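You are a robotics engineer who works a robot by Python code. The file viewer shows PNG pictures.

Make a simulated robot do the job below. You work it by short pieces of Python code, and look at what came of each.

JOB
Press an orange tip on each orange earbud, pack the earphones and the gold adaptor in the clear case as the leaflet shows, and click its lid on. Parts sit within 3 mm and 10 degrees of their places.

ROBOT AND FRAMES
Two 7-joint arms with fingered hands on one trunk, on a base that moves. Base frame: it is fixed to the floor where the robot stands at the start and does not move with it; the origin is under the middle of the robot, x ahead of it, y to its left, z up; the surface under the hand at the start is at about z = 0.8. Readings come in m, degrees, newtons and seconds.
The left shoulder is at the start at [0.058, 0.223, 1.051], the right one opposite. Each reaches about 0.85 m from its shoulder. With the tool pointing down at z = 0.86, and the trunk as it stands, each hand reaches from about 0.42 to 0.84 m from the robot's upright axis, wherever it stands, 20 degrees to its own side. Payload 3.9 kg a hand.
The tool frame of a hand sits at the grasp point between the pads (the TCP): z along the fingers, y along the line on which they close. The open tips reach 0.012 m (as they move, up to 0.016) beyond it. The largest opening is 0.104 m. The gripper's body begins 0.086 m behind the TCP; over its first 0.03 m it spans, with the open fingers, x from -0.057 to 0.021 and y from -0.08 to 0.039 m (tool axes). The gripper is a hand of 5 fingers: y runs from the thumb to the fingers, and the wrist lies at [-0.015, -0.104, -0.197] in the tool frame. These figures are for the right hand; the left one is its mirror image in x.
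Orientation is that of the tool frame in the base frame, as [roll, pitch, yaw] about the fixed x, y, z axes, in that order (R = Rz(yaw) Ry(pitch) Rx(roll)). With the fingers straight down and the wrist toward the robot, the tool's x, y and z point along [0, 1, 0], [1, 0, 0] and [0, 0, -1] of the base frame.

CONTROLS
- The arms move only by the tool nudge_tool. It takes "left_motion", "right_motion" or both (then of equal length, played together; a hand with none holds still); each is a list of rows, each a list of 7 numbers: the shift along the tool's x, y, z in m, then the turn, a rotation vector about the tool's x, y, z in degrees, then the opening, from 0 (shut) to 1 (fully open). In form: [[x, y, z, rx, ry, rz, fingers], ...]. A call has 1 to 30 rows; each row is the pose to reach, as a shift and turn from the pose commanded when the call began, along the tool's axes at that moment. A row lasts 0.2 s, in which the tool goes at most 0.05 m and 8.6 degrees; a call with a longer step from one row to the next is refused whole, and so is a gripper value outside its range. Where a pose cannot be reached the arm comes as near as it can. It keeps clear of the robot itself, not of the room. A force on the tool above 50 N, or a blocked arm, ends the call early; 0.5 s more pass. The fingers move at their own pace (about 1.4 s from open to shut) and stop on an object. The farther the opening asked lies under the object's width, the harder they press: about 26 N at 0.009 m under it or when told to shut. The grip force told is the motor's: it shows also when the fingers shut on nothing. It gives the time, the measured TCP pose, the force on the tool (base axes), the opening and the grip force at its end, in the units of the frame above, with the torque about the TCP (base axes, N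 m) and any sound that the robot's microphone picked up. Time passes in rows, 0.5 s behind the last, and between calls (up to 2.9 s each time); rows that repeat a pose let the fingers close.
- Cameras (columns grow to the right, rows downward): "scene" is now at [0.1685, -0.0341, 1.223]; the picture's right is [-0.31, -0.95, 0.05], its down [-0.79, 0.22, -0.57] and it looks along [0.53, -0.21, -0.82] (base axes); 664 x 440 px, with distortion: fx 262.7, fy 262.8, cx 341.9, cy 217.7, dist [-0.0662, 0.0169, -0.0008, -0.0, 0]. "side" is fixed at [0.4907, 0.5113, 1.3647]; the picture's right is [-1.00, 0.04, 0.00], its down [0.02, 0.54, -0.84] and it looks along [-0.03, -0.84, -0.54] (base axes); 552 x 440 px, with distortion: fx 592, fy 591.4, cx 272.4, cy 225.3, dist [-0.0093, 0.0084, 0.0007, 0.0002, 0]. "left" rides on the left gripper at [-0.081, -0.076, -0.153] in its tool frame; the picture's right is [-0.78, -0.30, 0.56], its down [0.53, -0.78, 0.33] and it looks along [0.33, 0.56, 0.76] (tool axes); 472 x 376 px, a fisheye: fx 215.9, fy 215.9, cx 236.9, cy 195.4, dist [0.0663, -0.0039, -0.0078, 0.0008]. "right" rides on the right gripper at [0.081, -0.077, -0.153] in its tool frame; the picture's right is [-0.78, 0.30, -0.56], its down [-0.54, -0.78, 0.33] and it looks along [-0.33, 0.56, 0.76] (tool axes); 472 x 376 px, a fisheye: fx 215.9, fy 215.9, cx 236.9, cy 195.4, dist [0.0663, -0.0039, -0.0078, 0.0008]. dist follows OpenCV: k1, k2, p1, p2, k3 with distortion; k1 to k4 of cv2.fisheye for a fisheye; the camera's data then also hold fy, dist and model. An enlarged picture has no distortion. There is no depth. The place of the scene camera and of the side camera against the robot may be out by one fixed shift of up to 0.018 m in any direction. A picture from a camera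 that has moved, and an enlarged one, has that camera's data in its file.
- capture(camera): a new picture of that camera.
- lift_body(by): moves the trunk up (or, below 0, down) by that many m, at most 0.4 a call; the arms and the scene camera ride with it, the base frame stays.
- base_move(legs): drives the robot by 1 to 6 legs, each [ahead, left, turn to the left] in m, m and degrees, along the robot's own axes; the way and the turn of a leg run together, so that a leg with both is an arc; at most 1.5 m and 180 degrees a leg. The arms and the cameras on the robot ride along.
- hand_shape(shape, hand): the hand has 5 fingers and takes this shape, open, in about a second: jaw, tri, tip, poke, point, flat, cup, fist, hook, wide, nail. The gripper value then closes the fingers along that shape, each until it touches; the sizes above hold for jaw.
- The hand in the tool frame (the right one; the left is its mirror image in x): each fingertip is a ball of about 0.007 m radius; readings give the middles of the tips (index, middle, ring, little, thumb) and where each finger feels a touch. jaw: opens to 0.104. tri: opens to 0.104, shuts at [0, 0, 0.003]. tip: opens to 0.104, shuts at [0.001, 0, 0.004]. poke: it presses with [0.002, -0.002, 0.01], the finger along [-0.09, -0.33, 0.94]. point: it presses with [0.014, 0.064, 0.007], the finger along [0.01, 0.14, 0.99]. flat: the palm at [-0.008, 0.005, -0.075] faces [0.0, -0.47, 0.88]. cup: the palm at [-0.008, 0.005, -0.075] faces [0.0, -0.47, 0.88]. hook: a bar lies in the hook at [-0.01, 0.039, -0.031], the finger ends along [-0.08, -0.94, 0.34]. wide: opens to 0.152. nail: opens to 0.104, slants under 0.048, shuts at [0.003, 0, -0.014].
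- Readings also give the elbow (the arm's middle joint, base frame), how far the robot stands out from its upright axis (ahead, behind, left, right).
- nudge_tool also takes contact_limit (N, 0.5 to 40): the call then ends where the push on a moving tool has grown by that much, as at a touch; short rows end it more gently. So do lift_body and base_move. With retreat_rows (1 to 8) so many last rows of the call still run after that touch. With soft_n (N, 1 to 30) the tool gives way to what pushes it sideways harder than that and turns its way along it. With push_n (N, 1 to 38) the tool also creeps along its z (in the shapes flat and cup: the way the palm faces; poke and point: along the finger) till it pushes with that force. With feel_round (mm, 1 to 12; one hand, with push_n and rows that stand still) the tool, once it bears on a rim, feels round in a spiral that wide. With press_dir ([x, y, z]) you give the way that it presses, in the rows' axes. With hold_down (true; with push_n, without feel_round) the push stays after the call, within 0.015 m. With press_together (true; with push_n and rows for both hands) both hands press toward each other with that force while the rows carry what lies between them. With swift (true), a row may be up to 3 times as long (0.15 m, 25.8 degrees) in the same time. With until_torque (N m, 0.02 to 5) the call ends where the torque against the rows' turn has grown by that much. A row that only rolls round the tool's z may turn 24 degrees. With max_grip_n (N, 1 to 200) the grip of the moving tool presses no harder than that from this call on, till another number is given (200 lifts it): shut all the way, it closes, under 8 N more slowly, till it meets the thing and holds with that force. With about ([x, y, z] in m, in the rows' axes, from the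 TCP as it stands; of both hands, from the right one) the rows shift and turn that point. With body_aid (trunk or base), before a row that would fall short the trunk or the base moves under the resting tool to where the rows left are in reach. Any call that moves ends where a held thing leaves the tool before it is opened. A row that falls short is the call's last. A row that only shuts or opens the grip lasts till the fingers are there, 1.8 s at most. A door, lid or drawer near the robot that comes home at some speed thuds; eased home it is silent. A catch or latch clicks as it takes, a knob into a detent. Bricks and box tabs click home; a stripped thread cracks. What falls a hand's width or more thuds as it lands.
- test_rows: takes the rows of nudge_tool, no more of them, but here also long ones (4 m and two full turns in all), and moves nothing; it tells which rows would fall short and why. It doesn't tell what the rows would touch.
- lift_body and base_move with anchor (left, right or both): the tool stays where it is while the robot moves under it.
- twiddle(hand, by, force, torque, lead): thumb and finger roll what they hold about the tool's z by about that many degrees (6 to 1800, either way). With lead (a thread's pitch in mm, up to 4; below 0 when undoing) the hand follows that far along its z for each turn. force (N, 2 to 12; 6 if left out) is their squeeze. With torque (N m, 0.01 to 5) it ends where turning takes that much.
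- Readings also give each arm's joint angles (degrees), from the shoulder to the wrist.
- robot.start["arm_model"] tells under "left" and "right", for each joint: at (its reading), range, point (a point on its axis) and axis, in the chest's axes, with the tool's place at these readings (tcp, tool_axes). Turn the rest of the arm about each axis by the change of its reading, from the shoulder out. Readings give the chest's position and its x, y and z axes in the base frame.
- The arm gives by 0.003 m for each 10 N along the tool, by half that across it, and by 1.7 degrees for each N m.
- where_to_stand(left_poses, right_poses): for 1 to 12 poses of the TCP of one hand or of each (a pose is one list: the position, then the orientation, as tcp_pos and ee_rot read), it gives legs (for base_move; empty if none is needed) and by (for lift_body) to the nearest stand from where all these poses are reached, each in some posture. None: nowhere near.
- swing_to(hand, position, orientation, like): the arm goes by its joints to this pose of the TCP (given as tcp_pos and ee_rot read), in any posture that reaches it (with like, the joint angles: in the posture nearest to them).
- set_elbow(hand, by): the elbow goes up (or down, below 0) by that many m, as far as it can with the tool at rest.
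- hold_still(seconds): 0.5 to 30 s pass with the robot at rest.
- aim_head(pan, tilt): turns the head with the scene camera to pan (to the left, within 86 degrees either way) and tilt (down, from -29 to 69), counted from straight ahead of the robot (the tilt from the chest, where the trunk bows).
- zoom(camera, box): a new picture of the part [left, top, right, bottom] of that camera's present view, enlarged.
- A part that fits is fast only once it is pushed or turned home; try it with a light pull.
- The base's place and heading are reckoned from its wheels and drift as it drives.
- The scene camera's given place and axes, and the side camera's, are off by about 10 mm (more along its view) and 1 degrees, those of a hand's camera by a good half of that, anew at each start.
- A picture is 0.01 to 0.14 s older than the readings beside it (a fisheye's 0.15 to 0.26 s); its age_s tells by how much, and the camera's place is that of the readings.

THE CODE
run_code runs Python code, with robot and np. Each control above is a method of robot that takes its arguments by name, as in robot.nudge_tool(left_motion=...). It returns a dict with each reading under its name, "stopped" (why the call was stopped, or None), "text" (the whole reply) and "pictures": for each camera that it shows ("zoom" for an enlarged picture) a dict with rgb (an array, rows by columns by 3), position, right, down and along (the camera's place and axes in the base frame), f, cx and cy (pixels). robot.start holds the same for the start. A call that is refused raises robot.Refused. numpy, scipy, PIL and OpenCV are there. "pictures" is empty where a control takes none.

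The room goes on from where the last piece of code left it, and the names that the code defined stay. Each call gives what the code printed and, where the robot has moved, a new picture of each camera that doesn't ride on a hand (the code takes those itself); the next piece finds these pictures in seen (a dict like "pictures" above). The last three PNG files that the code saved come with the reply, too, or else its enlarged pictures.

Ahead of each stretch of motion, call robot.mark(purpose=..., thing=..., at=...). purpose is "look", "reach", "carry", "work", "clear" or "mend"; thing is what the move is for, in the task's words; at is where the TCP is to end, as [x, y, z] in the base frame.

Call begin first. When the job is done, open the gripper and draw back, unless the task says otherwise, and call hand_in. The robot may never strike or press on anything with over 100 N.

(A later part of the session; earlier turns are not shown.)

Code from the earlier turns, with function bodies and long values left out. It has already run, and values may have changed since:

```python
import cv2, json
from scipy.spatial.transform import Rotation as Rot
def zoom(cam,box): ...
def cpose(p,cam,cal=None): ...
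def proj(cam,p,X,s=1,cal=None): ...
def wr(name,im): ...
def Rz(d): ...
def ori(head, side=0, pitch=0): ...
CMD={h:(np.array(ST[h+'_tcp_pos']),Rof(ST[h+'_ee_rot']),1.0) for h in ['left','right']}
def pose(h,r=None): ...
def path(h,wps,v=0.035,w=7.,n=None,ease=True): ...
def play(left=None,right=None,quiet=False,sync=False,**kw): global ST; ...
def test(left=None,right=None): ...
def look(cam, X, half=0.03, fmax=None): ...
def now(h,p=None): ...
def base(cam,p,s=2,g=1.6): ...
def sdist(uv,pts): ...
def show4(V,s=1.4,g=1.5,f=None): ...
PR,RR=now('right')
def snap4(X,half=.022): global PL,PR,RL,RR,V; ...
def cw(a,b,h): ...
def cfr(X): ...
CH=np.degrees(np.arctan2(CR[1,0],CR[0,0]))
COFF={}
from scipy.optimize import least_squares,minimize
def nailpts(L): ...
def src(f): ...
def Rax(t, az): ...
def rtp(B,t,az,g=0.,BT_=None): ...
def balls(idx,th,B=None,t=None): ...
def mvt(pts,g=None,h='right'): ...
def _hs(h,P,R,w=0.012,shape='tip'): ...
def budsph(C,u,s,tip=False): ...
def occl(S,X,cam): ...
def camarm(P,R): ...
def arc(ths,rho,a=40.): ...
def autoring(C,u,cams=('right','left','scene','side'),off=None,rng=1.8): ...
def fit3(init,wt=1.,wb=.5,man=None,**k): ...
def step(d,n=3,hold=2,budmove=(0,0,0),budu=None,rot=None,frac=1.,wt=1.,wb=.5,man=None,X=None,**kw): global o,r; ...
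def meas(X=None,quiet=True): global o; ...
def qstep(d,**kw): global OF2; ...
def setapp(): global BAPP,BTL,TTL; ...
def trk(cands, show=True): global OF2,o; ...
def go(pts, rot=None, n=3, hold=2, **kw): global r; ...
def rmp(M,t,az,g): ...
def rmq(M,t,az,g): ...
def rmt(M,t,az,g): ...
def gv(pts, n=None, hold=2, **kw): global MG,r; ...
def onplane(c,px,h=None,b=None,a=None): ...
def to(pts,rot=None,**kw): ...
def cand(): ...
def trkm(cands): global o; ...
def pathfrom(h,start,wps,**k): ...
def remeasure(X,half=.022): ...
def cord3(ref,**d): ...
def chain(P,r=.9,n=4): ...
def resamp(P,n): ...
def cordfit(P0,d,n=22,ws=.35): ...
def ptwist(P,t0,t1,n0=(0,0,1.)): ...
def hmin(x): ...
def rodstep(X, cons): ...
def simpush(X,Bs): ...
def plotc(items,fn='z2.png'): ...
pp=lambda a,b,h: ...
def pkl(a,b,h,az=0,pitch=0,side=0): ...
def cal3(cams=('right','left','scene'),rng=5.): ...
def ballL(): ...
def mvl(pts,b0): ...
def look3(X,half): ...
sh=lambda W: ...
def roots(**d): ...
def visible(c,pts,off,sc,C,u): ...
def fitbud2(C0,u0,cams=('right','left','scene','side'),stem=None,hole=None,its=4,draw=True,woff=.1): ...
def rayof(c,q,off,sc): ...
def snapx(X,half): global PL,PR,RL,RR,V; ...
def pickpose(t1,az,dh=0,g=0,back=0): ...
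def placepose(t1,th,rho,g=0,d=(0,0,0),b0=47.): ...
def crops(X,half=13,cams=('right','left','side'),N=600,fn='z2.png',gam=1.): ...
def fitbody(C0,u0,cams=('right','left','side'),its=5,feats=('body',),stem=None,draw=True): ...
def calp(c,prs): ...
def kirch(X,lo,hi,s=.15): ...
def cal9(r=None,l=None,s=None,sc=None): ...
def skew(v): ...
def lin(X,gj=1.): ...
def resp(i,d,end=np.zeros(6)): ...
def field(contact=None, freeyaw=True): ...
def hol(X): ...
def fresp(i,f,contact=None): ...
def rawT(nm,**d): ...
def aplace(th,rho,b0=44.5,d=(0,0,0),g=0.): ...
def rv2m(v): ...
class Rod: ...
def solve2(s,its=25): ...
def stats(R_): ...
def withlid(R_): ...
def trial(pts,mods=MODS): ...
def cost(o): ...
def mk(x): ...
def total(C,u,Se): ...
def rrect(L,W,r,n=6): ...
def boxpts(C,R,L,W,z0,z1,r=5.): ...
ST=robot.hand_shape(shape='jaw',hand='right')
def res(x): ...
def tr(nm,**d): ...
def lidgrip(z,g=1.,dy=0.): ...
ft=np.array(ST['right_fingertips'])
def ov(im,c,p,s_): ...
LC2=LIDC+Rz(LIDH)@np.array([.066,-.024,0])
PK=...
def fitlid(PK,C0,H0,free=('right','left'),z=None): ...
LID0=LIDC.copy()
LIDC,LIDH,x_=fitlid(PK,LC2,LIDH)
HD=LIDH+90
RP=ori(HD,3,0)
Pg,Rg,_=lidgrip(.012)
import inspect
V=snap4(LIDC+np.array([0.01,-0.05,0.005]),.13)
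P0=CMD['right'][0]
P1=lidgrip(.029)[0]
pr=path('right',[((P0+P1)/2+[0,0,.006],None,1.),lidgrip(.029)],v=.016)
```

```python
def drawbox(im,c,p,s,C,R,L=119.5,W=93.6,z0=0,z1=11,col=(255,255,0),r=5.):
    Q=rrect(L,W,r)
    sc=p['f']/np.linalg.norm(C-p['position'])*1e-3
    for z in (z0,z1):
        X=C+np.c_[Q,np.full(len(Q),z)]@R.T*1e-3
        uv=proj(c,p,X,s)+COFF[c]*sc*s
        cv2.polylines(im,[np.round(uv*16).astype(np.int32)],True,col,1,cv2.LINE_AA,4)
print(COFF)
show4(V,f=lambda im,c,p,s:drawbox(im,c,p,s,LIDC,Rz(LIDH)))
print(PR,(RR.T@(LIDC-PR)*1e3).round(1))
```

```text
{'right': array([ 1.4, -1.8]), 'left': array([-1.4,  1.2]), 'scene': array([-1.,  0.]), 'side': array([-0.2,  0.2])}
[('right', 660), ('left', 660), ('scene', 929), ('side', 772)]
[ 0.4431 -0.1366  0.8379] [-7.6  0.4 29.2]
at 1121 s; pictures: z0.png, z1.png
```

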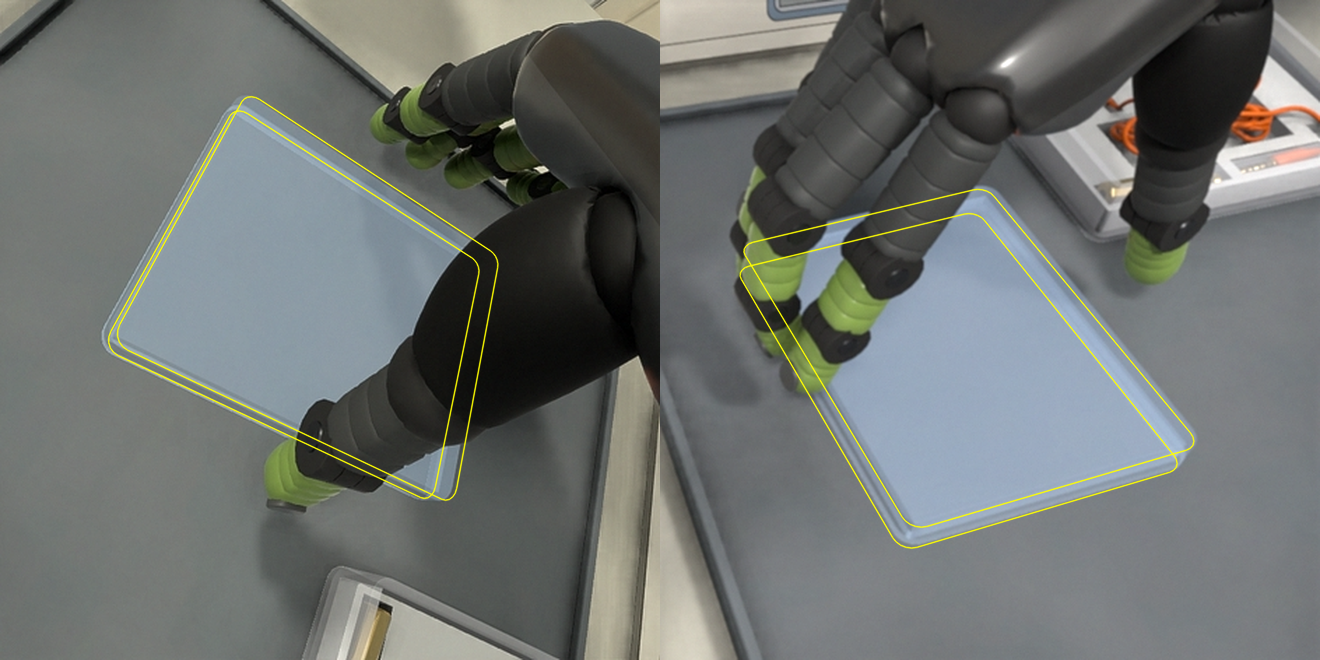

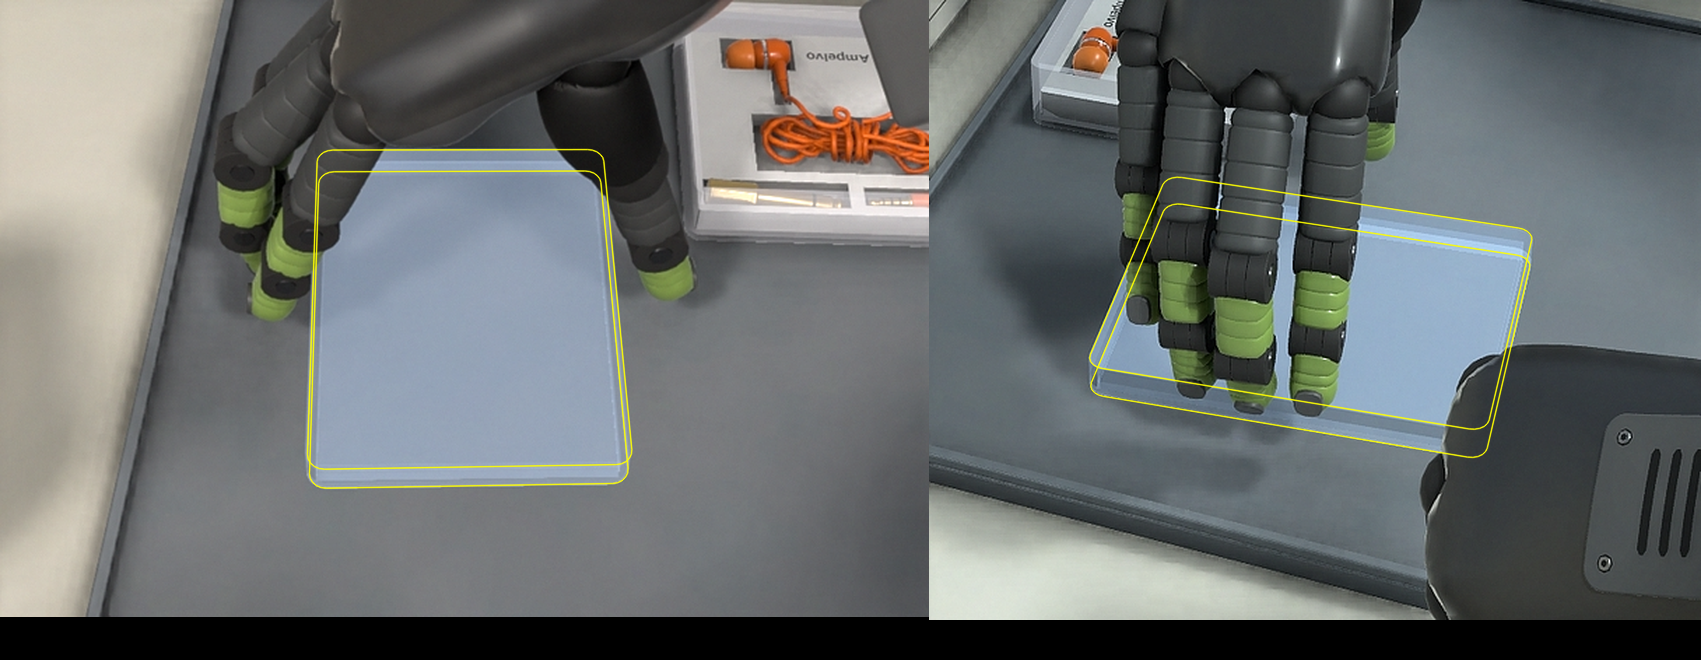

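```python
P,R,g=lidgrip(.0115);P=P+RP[:,0]*(-.002)+np.array([.001,-.001,0])
pr=path('right',[(P,R,1.)],v=.006)
r=play(right=pr+[pr[-1]]*2,contact_limit=2.5)
snap4(LIDC+np.array([0.0,0.0,0.005]),.075)
print(PR,(RR.T@(LIDC-PR)*1e3).round(1))
print(r['text'][-1500:])
```

```text
right [ 0.4476 -0.1374  0.8198] [179.9  -2.9 165.1] dev mm [-0.6  1.  -0.2] deg 0.3 F [-0.3, -0.2, 1.3] w 0.1019 g 0.0
    q [100  56 -96 111 105 -51 -25] idx [0.0056, 0.0576, 0.0035] th [-0.0004, -0.0587, 0.002]
  > left_mean force: [0.08, -0.23, 0.42]
  > right_mean force: [-0.16, -0.23, 0.52]
  > right_touch: [-, [-0.0151, 0.0621, 0.0108], -, -, -]
  > right joints allow a turn about the tool's z of: [170.0, -160.0]
[('right', 660), ('left', 660), ('scene', 929), ('side', 772)]
[ 0.448  -0.1359  0.8208] [-2.3 -1.7 12.3]
clock: 1122.1
left_tcp_pos: [0.3883, 0.0532, 0.9056]
left_ee_rot: [179.9, 35.1, 73.9]
left_wrist_force: [-0.5, -0.1, -0.4]
left_mean force: [0.08, -0.23, 0.42]
left_wrist_torque: [0.02, 0.02, 0.04]
left_grip_width: 0.0
left_grasp_force: 0.0
left_shape: poke
left_fingertips: [[-0.0022, -0.0006, 0.0026], [0.0092, -0.0044, -0.0468], [0.0248, -0.0064, -0.0546], [0.038, -0.0086, -0.0602], [-0.0068, -0.0047, -0.0403]]
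left_joint angles: [93.6, 59.2, -81.4, 138.1, 65.6, -50.9, 82.7]
left_elbow: [0.2422, 0.4944, 1.0332]
right_tcp_pos: [0.4476, -0.1374, 0.8198]
right_ee_rot: [179.9, -2.9, 165.1]
right_wrist_force: [-0.3, -0.2, 1.3]
right_mean force: [-0.16, -0.23, 0.52]
right_wrist_torque: [0.09, -0.05, -0.02]
right_grip_width: 0.1019
right_grasp_force: 0.0
right_shape: jaw
right_fingertips: [[0.0056, 0.0576, 0.0035], [-0.0104, 0.0583, 0.0041], [-0.0283, 0.0592, 0.0], [-0.0422, 0.0536, -0.0168], [-0.0004, -0.0587, 0.002]]
right_touch: [-, [-0.0151, 0.0621, 0.0108], -, -, -]
right_joint angles: [99.7, 55.7, -96.4, 111.4, 105.4, -50.6, -25.4]
right_elbow: [0.2582, -0.4824, 1.0467]
right joints allow a turn about the tool's z of: [170.0, -160.0]
trunk travel left (down, up): [-0.176, 0.215]
robot x, y, heading: [0.0013, 0.0006, 0.0]
stands out: [0.519, 0.424, 0.56, 0.552]
chest position: [0.0183, 0.0009, 1.0569]
chest axes: [[0.9859, 0.0, -0.1673], [0.0, 1.0, 0.0001], [0.1673, -0.0001, 0.9859]]
head pan, tilt: [-18.1, 45.9]
at 1122 s; pictures: scene, side, z0.png, z1.png
```

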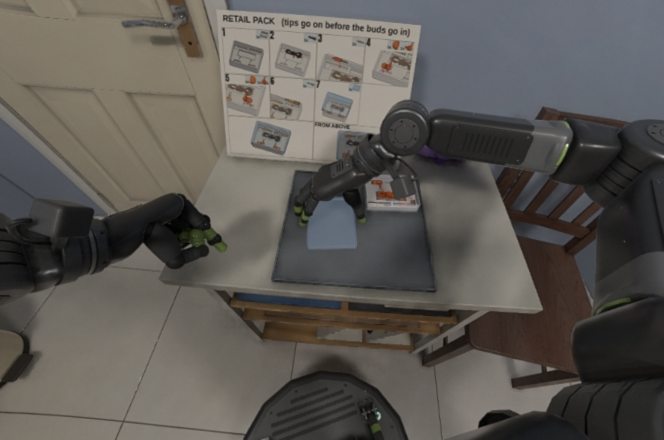

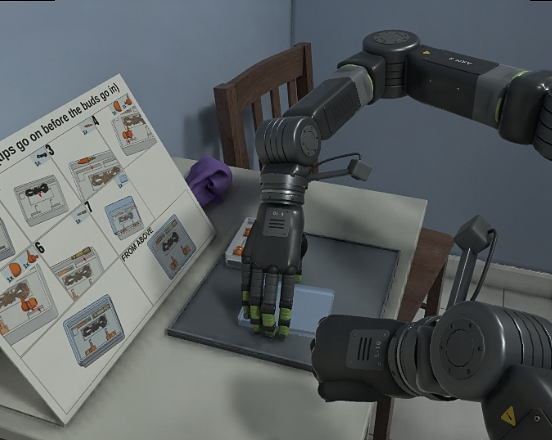

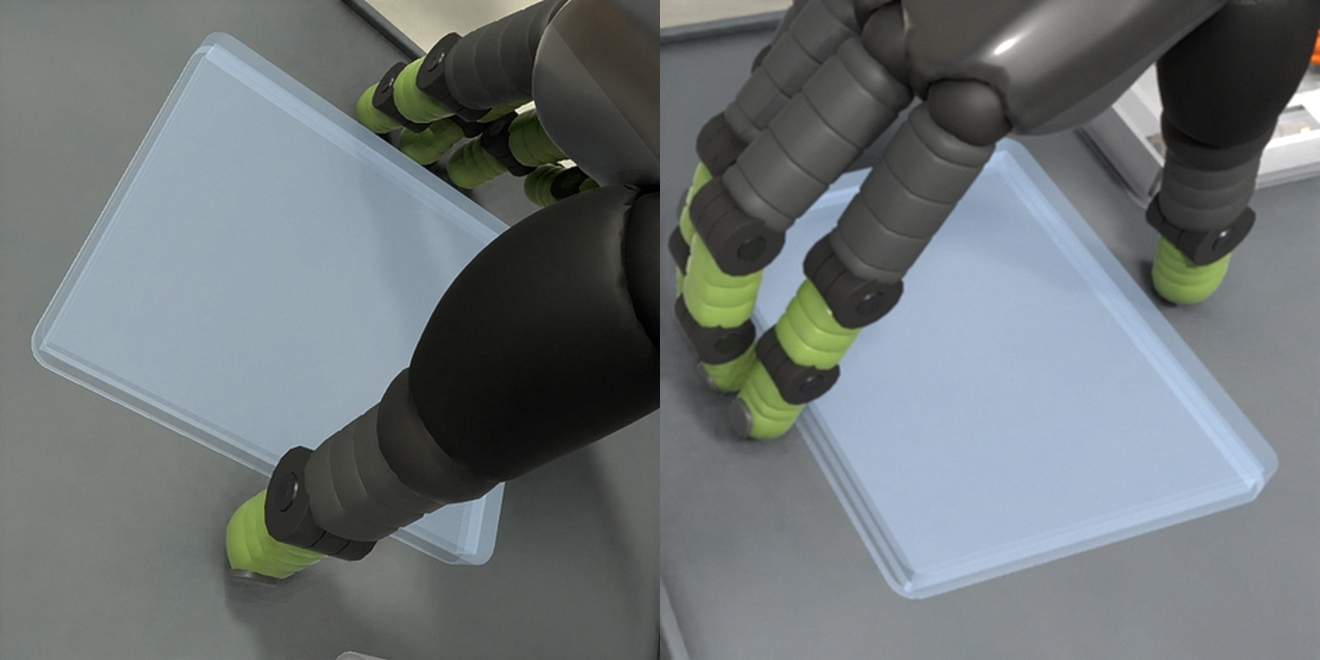

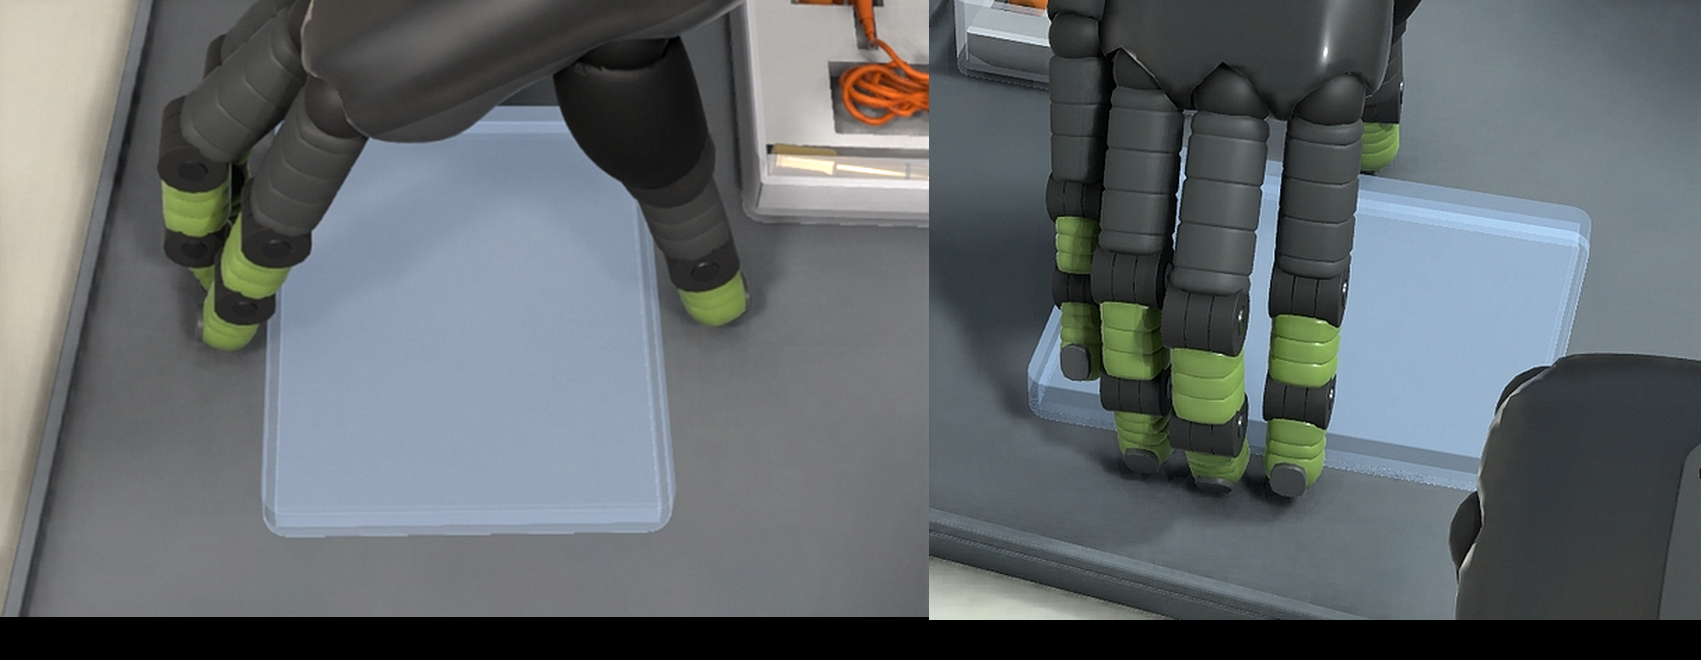

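```python
P,R,g=CMD['right']
r=play(right=[(P,R,.80)]*5,max_grip_n=12)
print({k:r[k] for k in r if k in('right_touch','right_fingertips','right_grip_width','right_grasp_force')})
snap4(LIDC+np.array([0.0,0.0,0.005]),.075)
show4(V,f=lambda im,c,p,s:drawbox(im,c,p,s,LIDC,Rz(LIDH)))
```

```text
right [ 0.448  -0.137   0.8198] [179.9  -2.9 165.2] dev mm [-0.2  1.4 -0.2] deg 0.4 F [-1.1, 0.6, 2.7] w 0.0893 g 11.7
    q [100  56 -96 111 106 -51 -26] idx [0.006, 0.0513, 0.0044] th [0.0011, -0.0526, 0.0029]
  > left_mean force: [0.07, -0.21, -0.16]
  > right_mean force: [0.12, 0.16, 1.64]
  > right_touch: [[0.0059, 0.0473, 0.003], [-0.0136, 0.0503, 0.0065], [-0.0283, 0.0469, 0.0003], -, [0.0006, -0.0469, 0.0024]]
  > right joints allow a turn about the tool's z of: [170.0, -160.0]
{'right_grip_width': 0.0893, 'right_grasp_force': 11.7, 'right_fingertips': [[0.006, 0.0513, 0.0044], [-0.0115, 0.0524, 0.0037], [-0.028, 0.0521, -0.0002], [-0.0416, 0.0443, -0.0125], [0.0011, -0.0526, 0.0029]], 'right_touch': [[0.0059, 0.0473, 0.003], [-0.0136, 0.0503, 0.0065], [-0.0283, 0.0469, 0.0003], None, [0.0006, -0.0469, 0.0024]]}
[('right', 660), ('left', 660), ('scene', 929), ('side', 772)]
[('right', 660), ('left', 660), ('scene', 929), ('side', 772)]
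at 1124 s; pictures: scene, side, z0.png, z1.png
```

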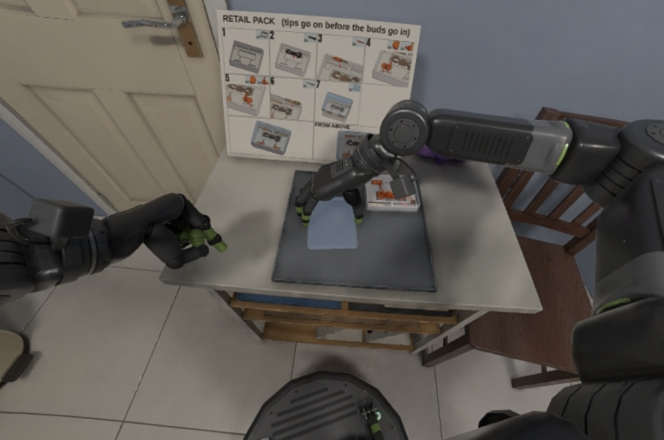

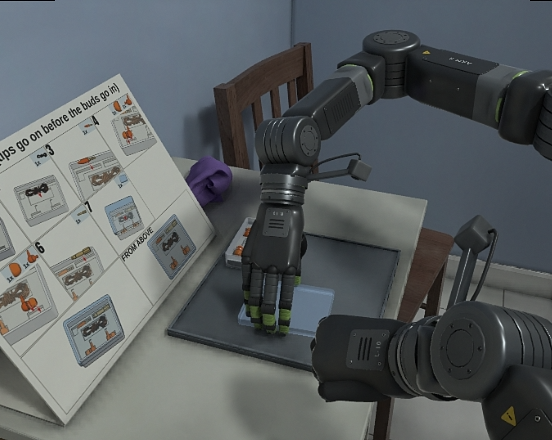

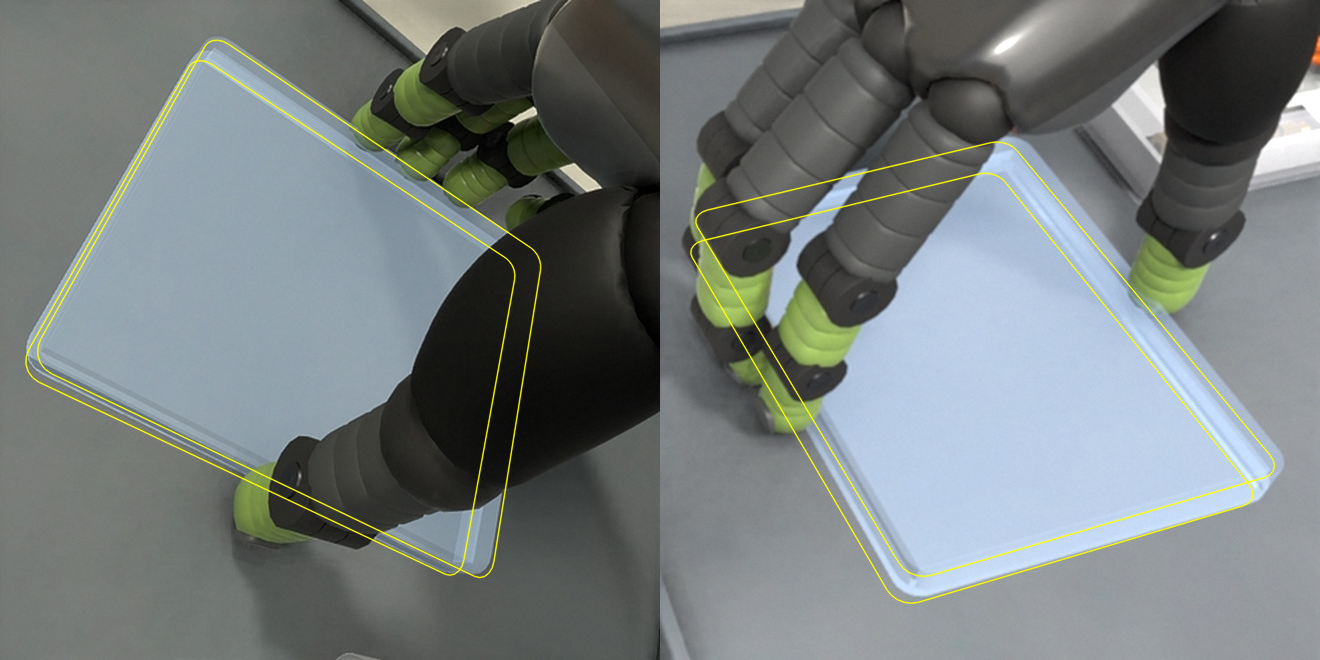

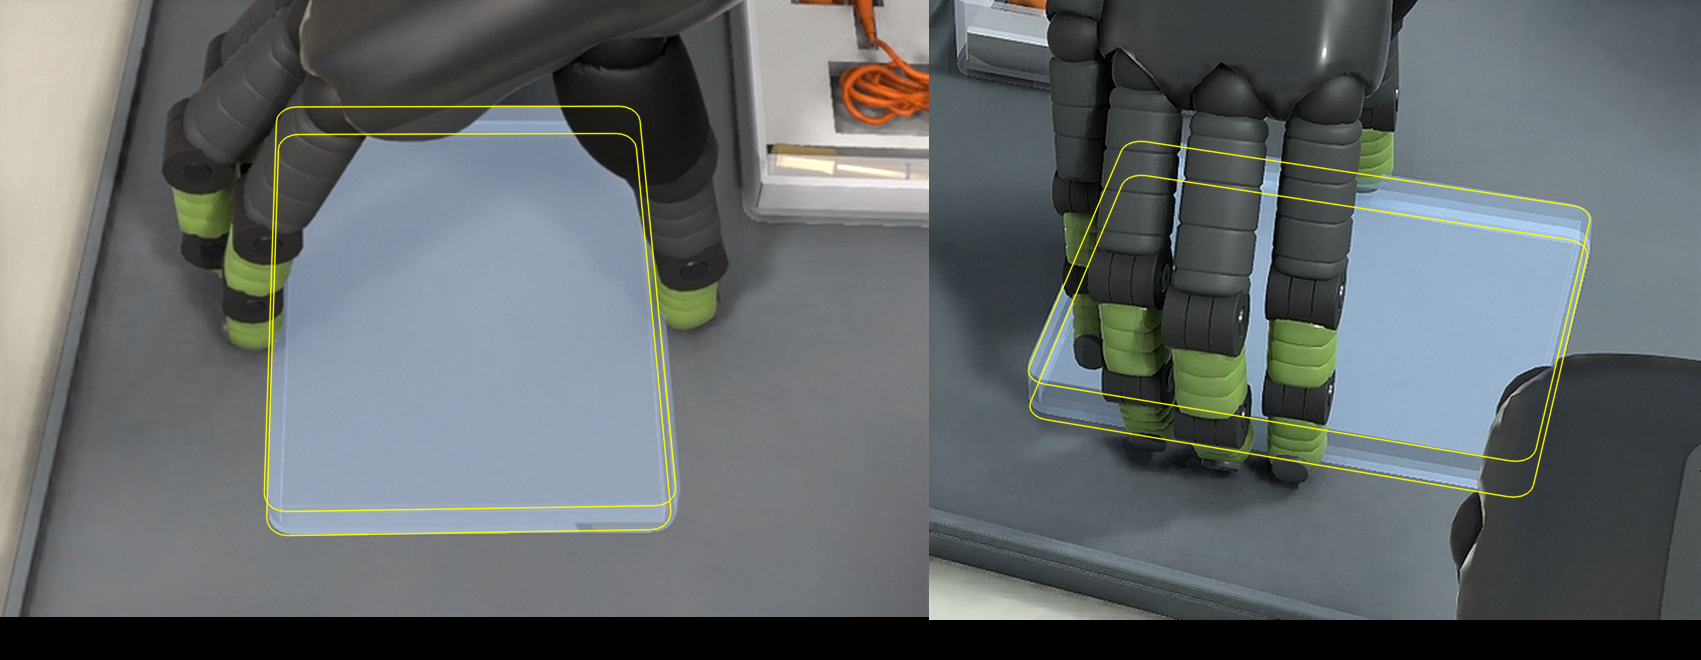

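```python
Pg,Rg=pose('right',ST)
LTp=RR.T@(LIDC-PR)*1e3;print(LTp.round(1),Rg.T@(LIDC-Pg)*1e3)
LTp=np.array([LTp[0],0.1,LTp[2]-.6])*1e-3
LTR=Rg.T@Rz(np.degrees(np.arctan2(Rg[1,1],Rg[0,1]))-90)   # lid axes in tool axes (x long, y short, z up)
print(LTR.round(3))
def lidto(C,Rl,g=.80):
    R=Rl@LTR.T;return (np.array(C)-R@LTp,R,g)
def lidnow():
    P,R=now('right');return P+R@LTp,R@LTR
CC=cw(10.2,0,12.2);print(CC,CH)
H0=HD-90;H1=CH-90
C0=LIDC.copy();C1=cw(10.2,0,18.5)
wps=[]
for s,z in ((0.0,.014),(.1,.034),(.5,.044),(.9,.036)):
    C=C0+(C1-C0)*s;C[2]=C0[2]+z;wps.append(lidto(C,Rz(H0+(H1-H0)*s)))
wps.append(lidto(C1,Rz(H1)))
pr=path('right',wps,v=.014,w=6.5);print(len(pr));test(right=pr)
for P,R,g in pr:
    X=boxpts(P+R@LTp,R@LTR,119.5,93.8,0,0);q=np.array([cfr(x) for x in X])
    ins=(q[:,0]>-37)&(q[:,0]<57)&(abs(q[:,1])<61)
    print(cfr(P+R@LTp).round(1),ins.any(),q[:,0].max().round(0))
```

```text
[-2.  -2.2 12.3] [-1.9195 -0.6134 11.3163]
[[-0.999 -0.     0.051]
 [ 0.     1.     0.002]
 [-0.051  0.002 -0.999]]
[ 0.4829 -0.2826  0.8324] -17.206572434807594
18
every row is in reach
right fingertips at the last pose, as now bent (base frame): [[0.535, -0.29, 0.847], [0.53, -0.306, 0.846], [0.525, -0.323, 0.849], [0.513, -0.334, 0.861], [0.434, -0.264, 0.847]]
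[-64.9 128.2  -1.3] False -4.0
[-63.8 126.3   9.4] False -4.0
[-59.6 119.1  19.5] False 4.0
[-55.3 111.9  23.7] True 11.0
[-50.9 104.4  26.3] True 18.0
[-46.2  96.3  28.4] True 25.0
[-41.2  87.8  30.2] True 32.0
[-36.1  79.1  31.4] True 38.0
[-31.   70.4  32. ] True 43.0
[-26.1  61.9  32.2] True 47.0
[-21.2  53.6  31.7] True 51.0
[-16.3  45.3  30.9] True 53.0
[-11.6  37.2  29.6] True 55.0
[-6.9 29.2 28. ] True 57.0
[-2.4 21.5 26.3] True 58.0
[ 2.  14.  24.5] True 58.0
[ 6.2  6.8 21.9] True 58.0
[10.2 -0.  18.5] True 57.0
at 1124 s; pictures: scene, side
```

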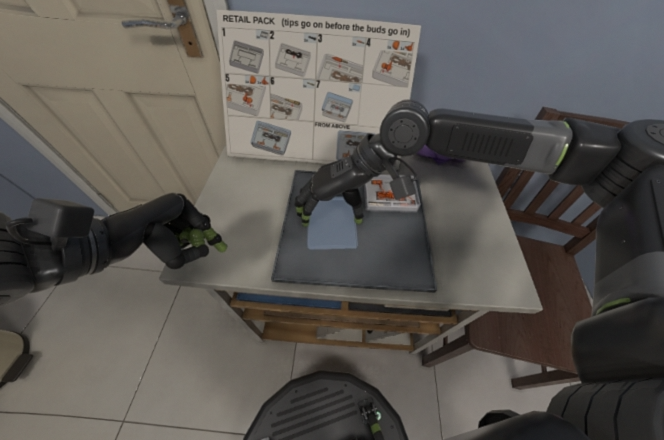

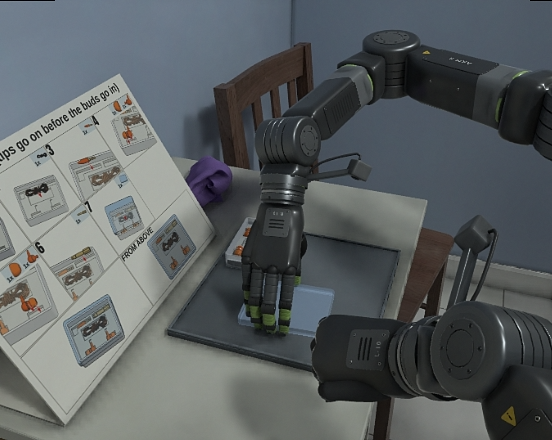

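```python
wps[-1]=lidto(cw(10.2,0,19.5),Rz(H1))
pr=path('right',wps,v=.014,w=6.5)
robot.mark(purpose='carry',thing='lid',at=list(map(float,lidto(cw(10.2,0,4),Rz(H1))[0])))
r=play(right=pr+[pr[-1]]*2)
snap4(cw(10.2,0,12),.085)
Cl,Rl=lidnow();print(cfr(Cl).round(1),Rot.from_matrix(Rz(-H1)@Rl).as_euler('xyz',degrees=True).round(2))
```

```text
right [ 0.4824 -0.2814  0.8508] [179.8  -2.6  72.7] dev mm [-0.9 -0.2 -0.7] deg 0.3 F [0.0, 0.1, -0.2] w 0.0893 g 11.7
    q [106  68 -99 126  54 -76  82] idx [0.0057, 0.0509, 0.0044] th [-0.0005, -0.0531, 0.0028]
  > left_mean force: [0.07, -0.08, 0.18]
  > right_mean force: [-0.31, -0.04, -0.53]
  > right_touch: [[0.0057, 0.0477, 0.0027], [-0.0112, 0.047, 0.0039], [-0.0264, 0.0463, 0.0004], -, [-0.0001, -0.0475, 0.0029]]
  > right joints allow a turn about the tool's z of: [100.0, -230.0]
[('right', 660), ('left', 660), ('scene', 929), ('side', 772)]
[10.6 -1.3 18.3] [ 0.1  -0.23  0.03]
at 1128 s; pictures: scene, side, z0.png, z1.png
```

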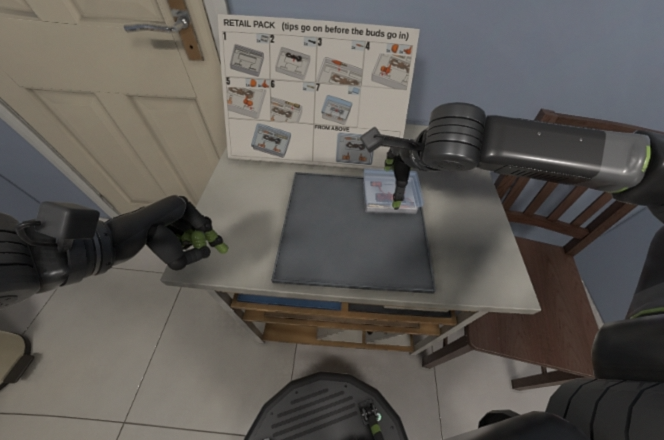

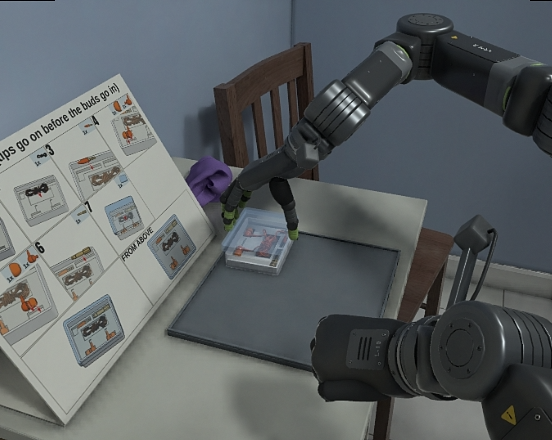

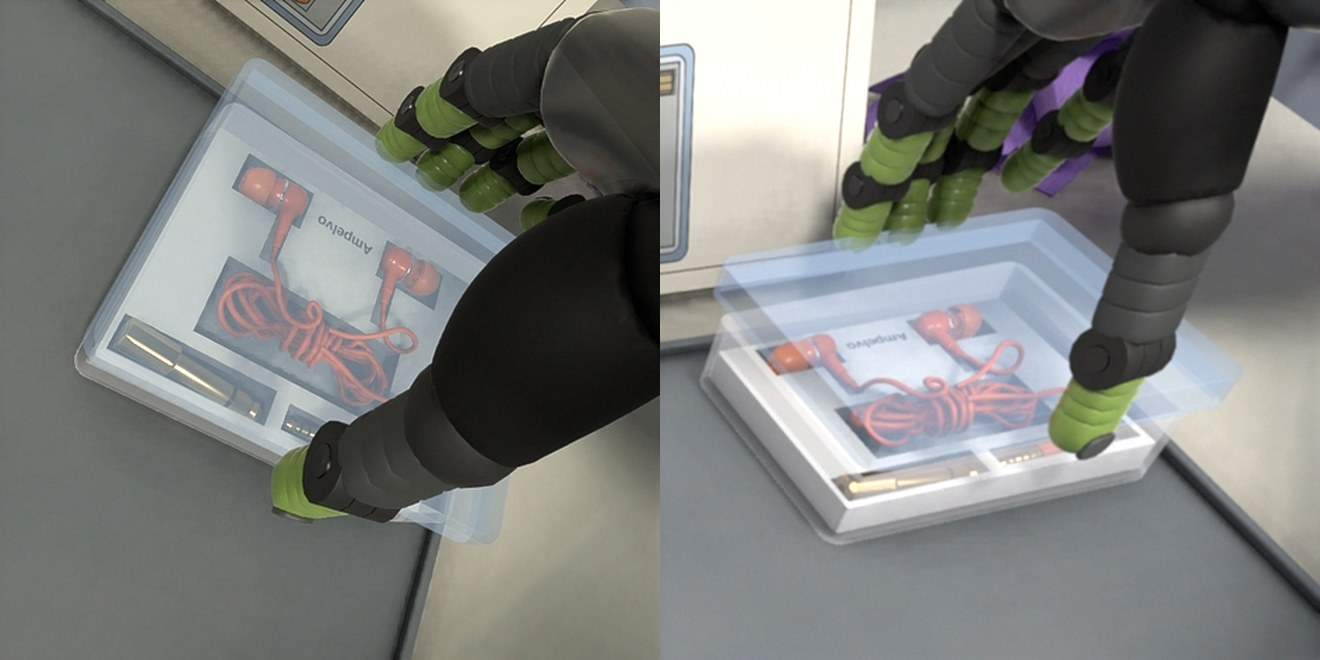

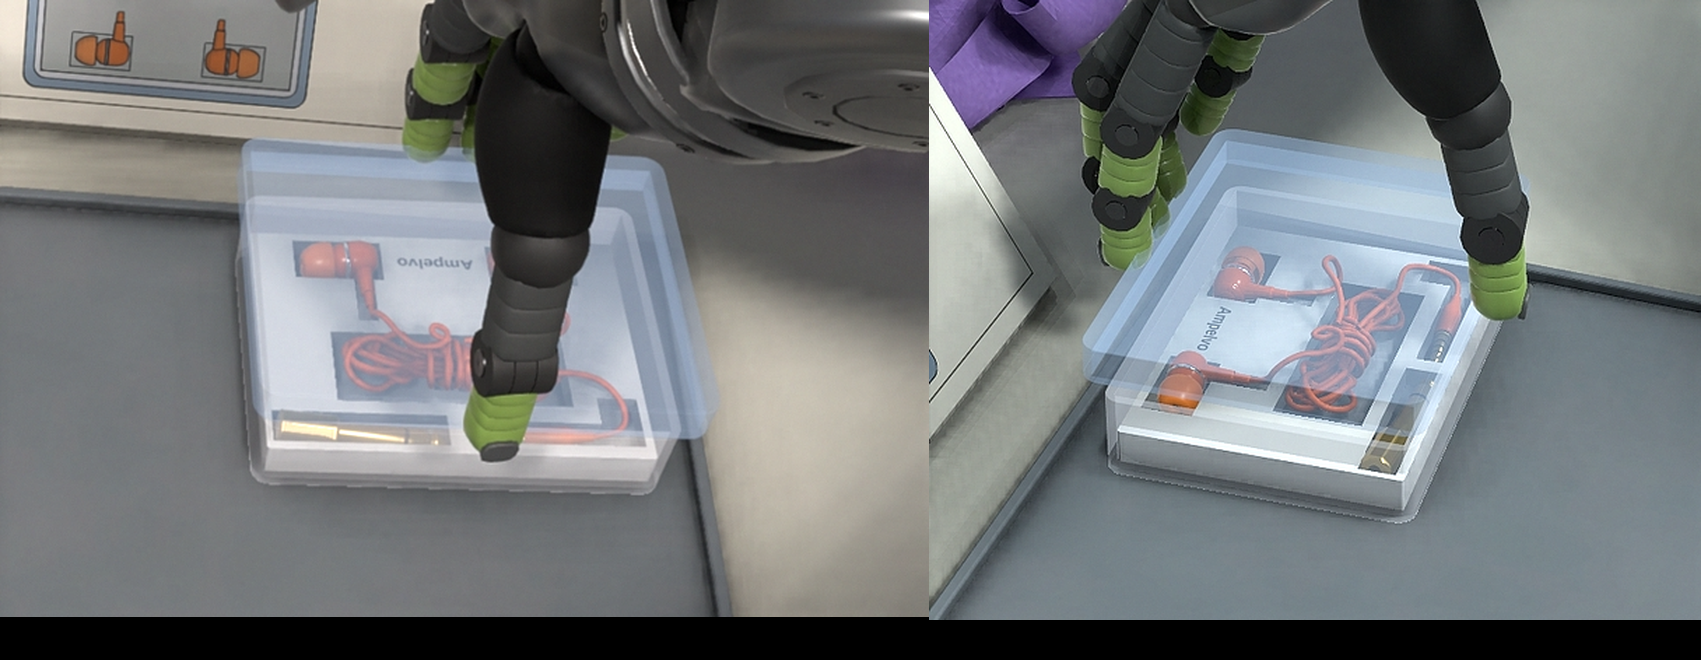

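```python
RC=Rz(CH-90)
def both(im,c,p,s):
    drawbox(im,c,p,s,Cl,Rl,W=93.8);drawbox(im,c,p,s,cw(10.2,0,-11.8),RC,112,85.4,0,24,col=(0,255,0),r=3.)
show4(V,f=both)
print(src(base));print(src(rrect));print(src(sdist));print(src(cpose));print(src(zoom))
```

```text
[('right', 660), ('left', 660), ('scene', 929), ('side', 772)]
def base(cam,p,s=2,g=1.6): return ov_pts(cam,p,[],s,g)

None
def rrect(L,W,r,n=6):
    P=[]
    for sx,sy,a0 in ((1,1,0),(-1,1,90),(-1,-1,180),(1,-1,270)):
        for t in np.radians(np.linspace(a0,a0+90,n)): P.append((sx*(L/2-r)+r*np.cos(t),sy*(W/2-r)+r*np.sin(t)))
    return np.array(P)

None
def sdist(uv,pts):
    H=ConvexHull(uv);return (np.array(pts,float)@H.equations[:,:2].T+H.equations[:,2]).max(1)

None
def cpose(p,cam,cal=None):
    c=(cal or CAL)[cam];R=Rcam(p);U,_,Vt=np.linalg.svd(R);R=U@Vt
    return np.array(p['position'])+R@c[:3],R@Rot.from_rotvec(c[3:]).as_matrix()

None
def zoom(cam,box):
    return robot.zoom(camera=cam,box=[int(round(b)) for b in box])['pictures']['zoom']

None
at 1128 s; pictures: z0.png, z1.png
```

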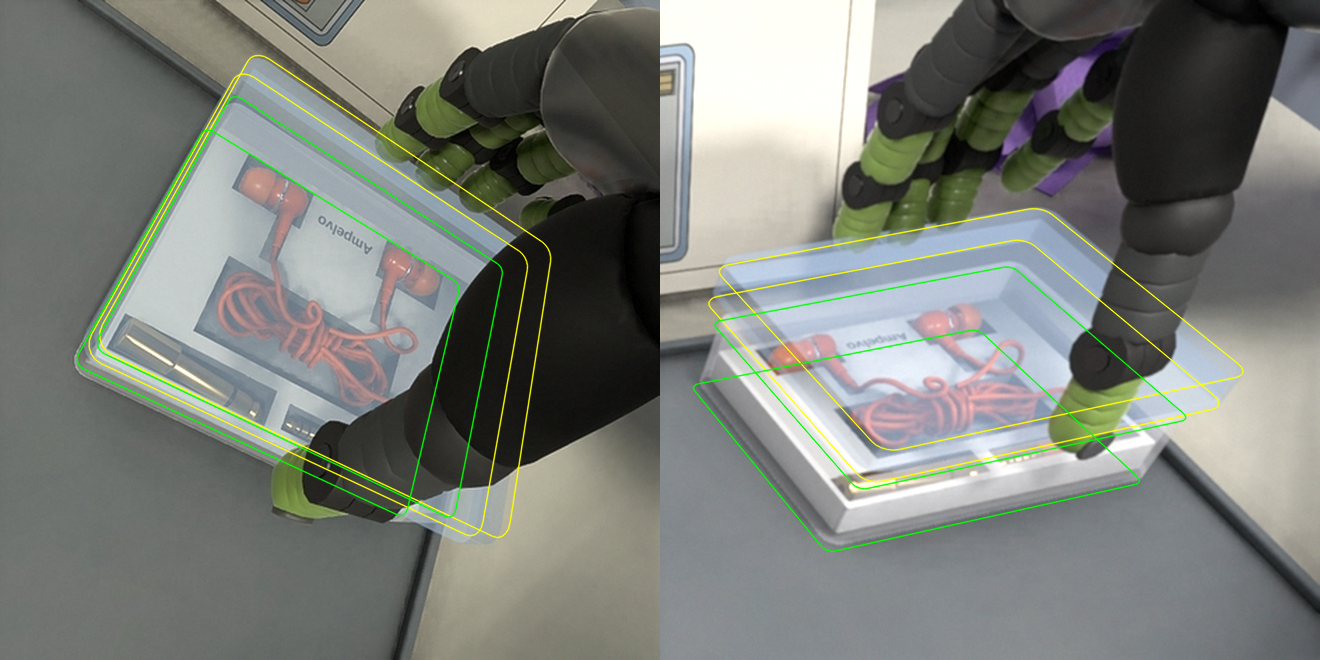

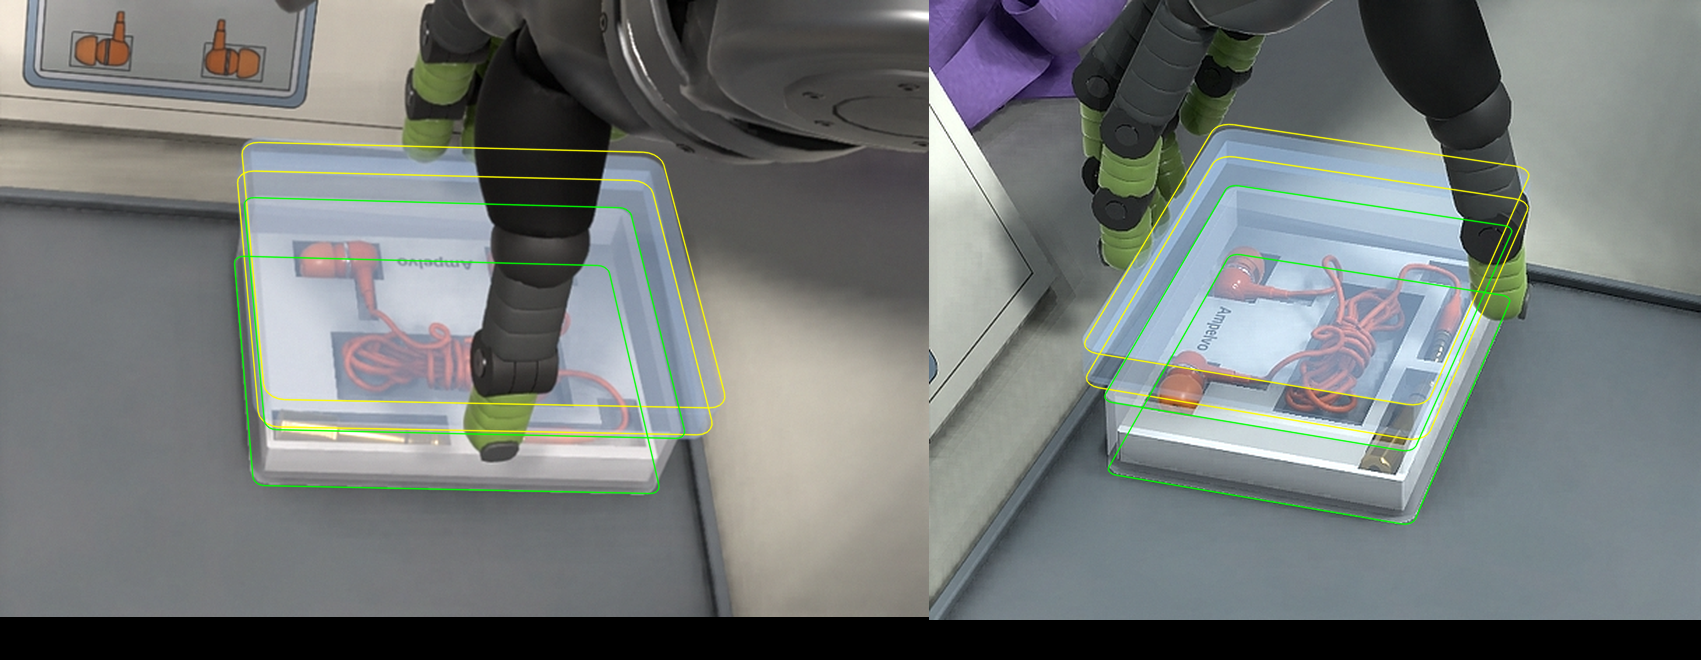

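```python
def enh(p,s=1.4,lo=1,hi=99):
    a=cv2.GaussianBlur(p['rgb'].astype(np.float32),(0,0),.8);l,h=np.percentile(a,lo),np.percentile(a,hi)
    a=np.clip((a-l)/(h-l),0,1)*255
    return cv2.resize(a.astype(np.uint8),None,fx=s,fy=s,interpolation=cv2.INTER_CUBIC)
def pair(name,ims):
    H=max(i.shape[0] for i in ims);wr(name,np.hstack([np.pad(i,((0,H-i.shape[0]),(0,0),(0,0))) for i in ims]))
Z={}
Z['r1']=look('right',cw(45,52,18),.024);Z['r2']=look('right',cw(-28,52,16),.024)
Z['l1']=look('left',cw(-30,55,10),.035);Z['l2']=look('left',cw(-30,-52,15),.035)
Z['s1']=look('side',cw(35,56,12),.034);Z['s2']=look('side',cw(-20,56,12),.034)
pair('z0.png',[enh(Z['r1'],1.6),enh(Z['r2'],1.6)]);pair('z1.png',[enh(Z['l1'],1.6),enh(Z['l2'],1.6)]);pair('z2.png',[enh(Z['s1'],1.5),enh(Z['s2'],1.5)])
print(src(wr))
```

```text
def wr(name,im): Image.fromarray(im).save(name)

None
at 1128 s; pictures: z0.png, z1.png, z2.png
```

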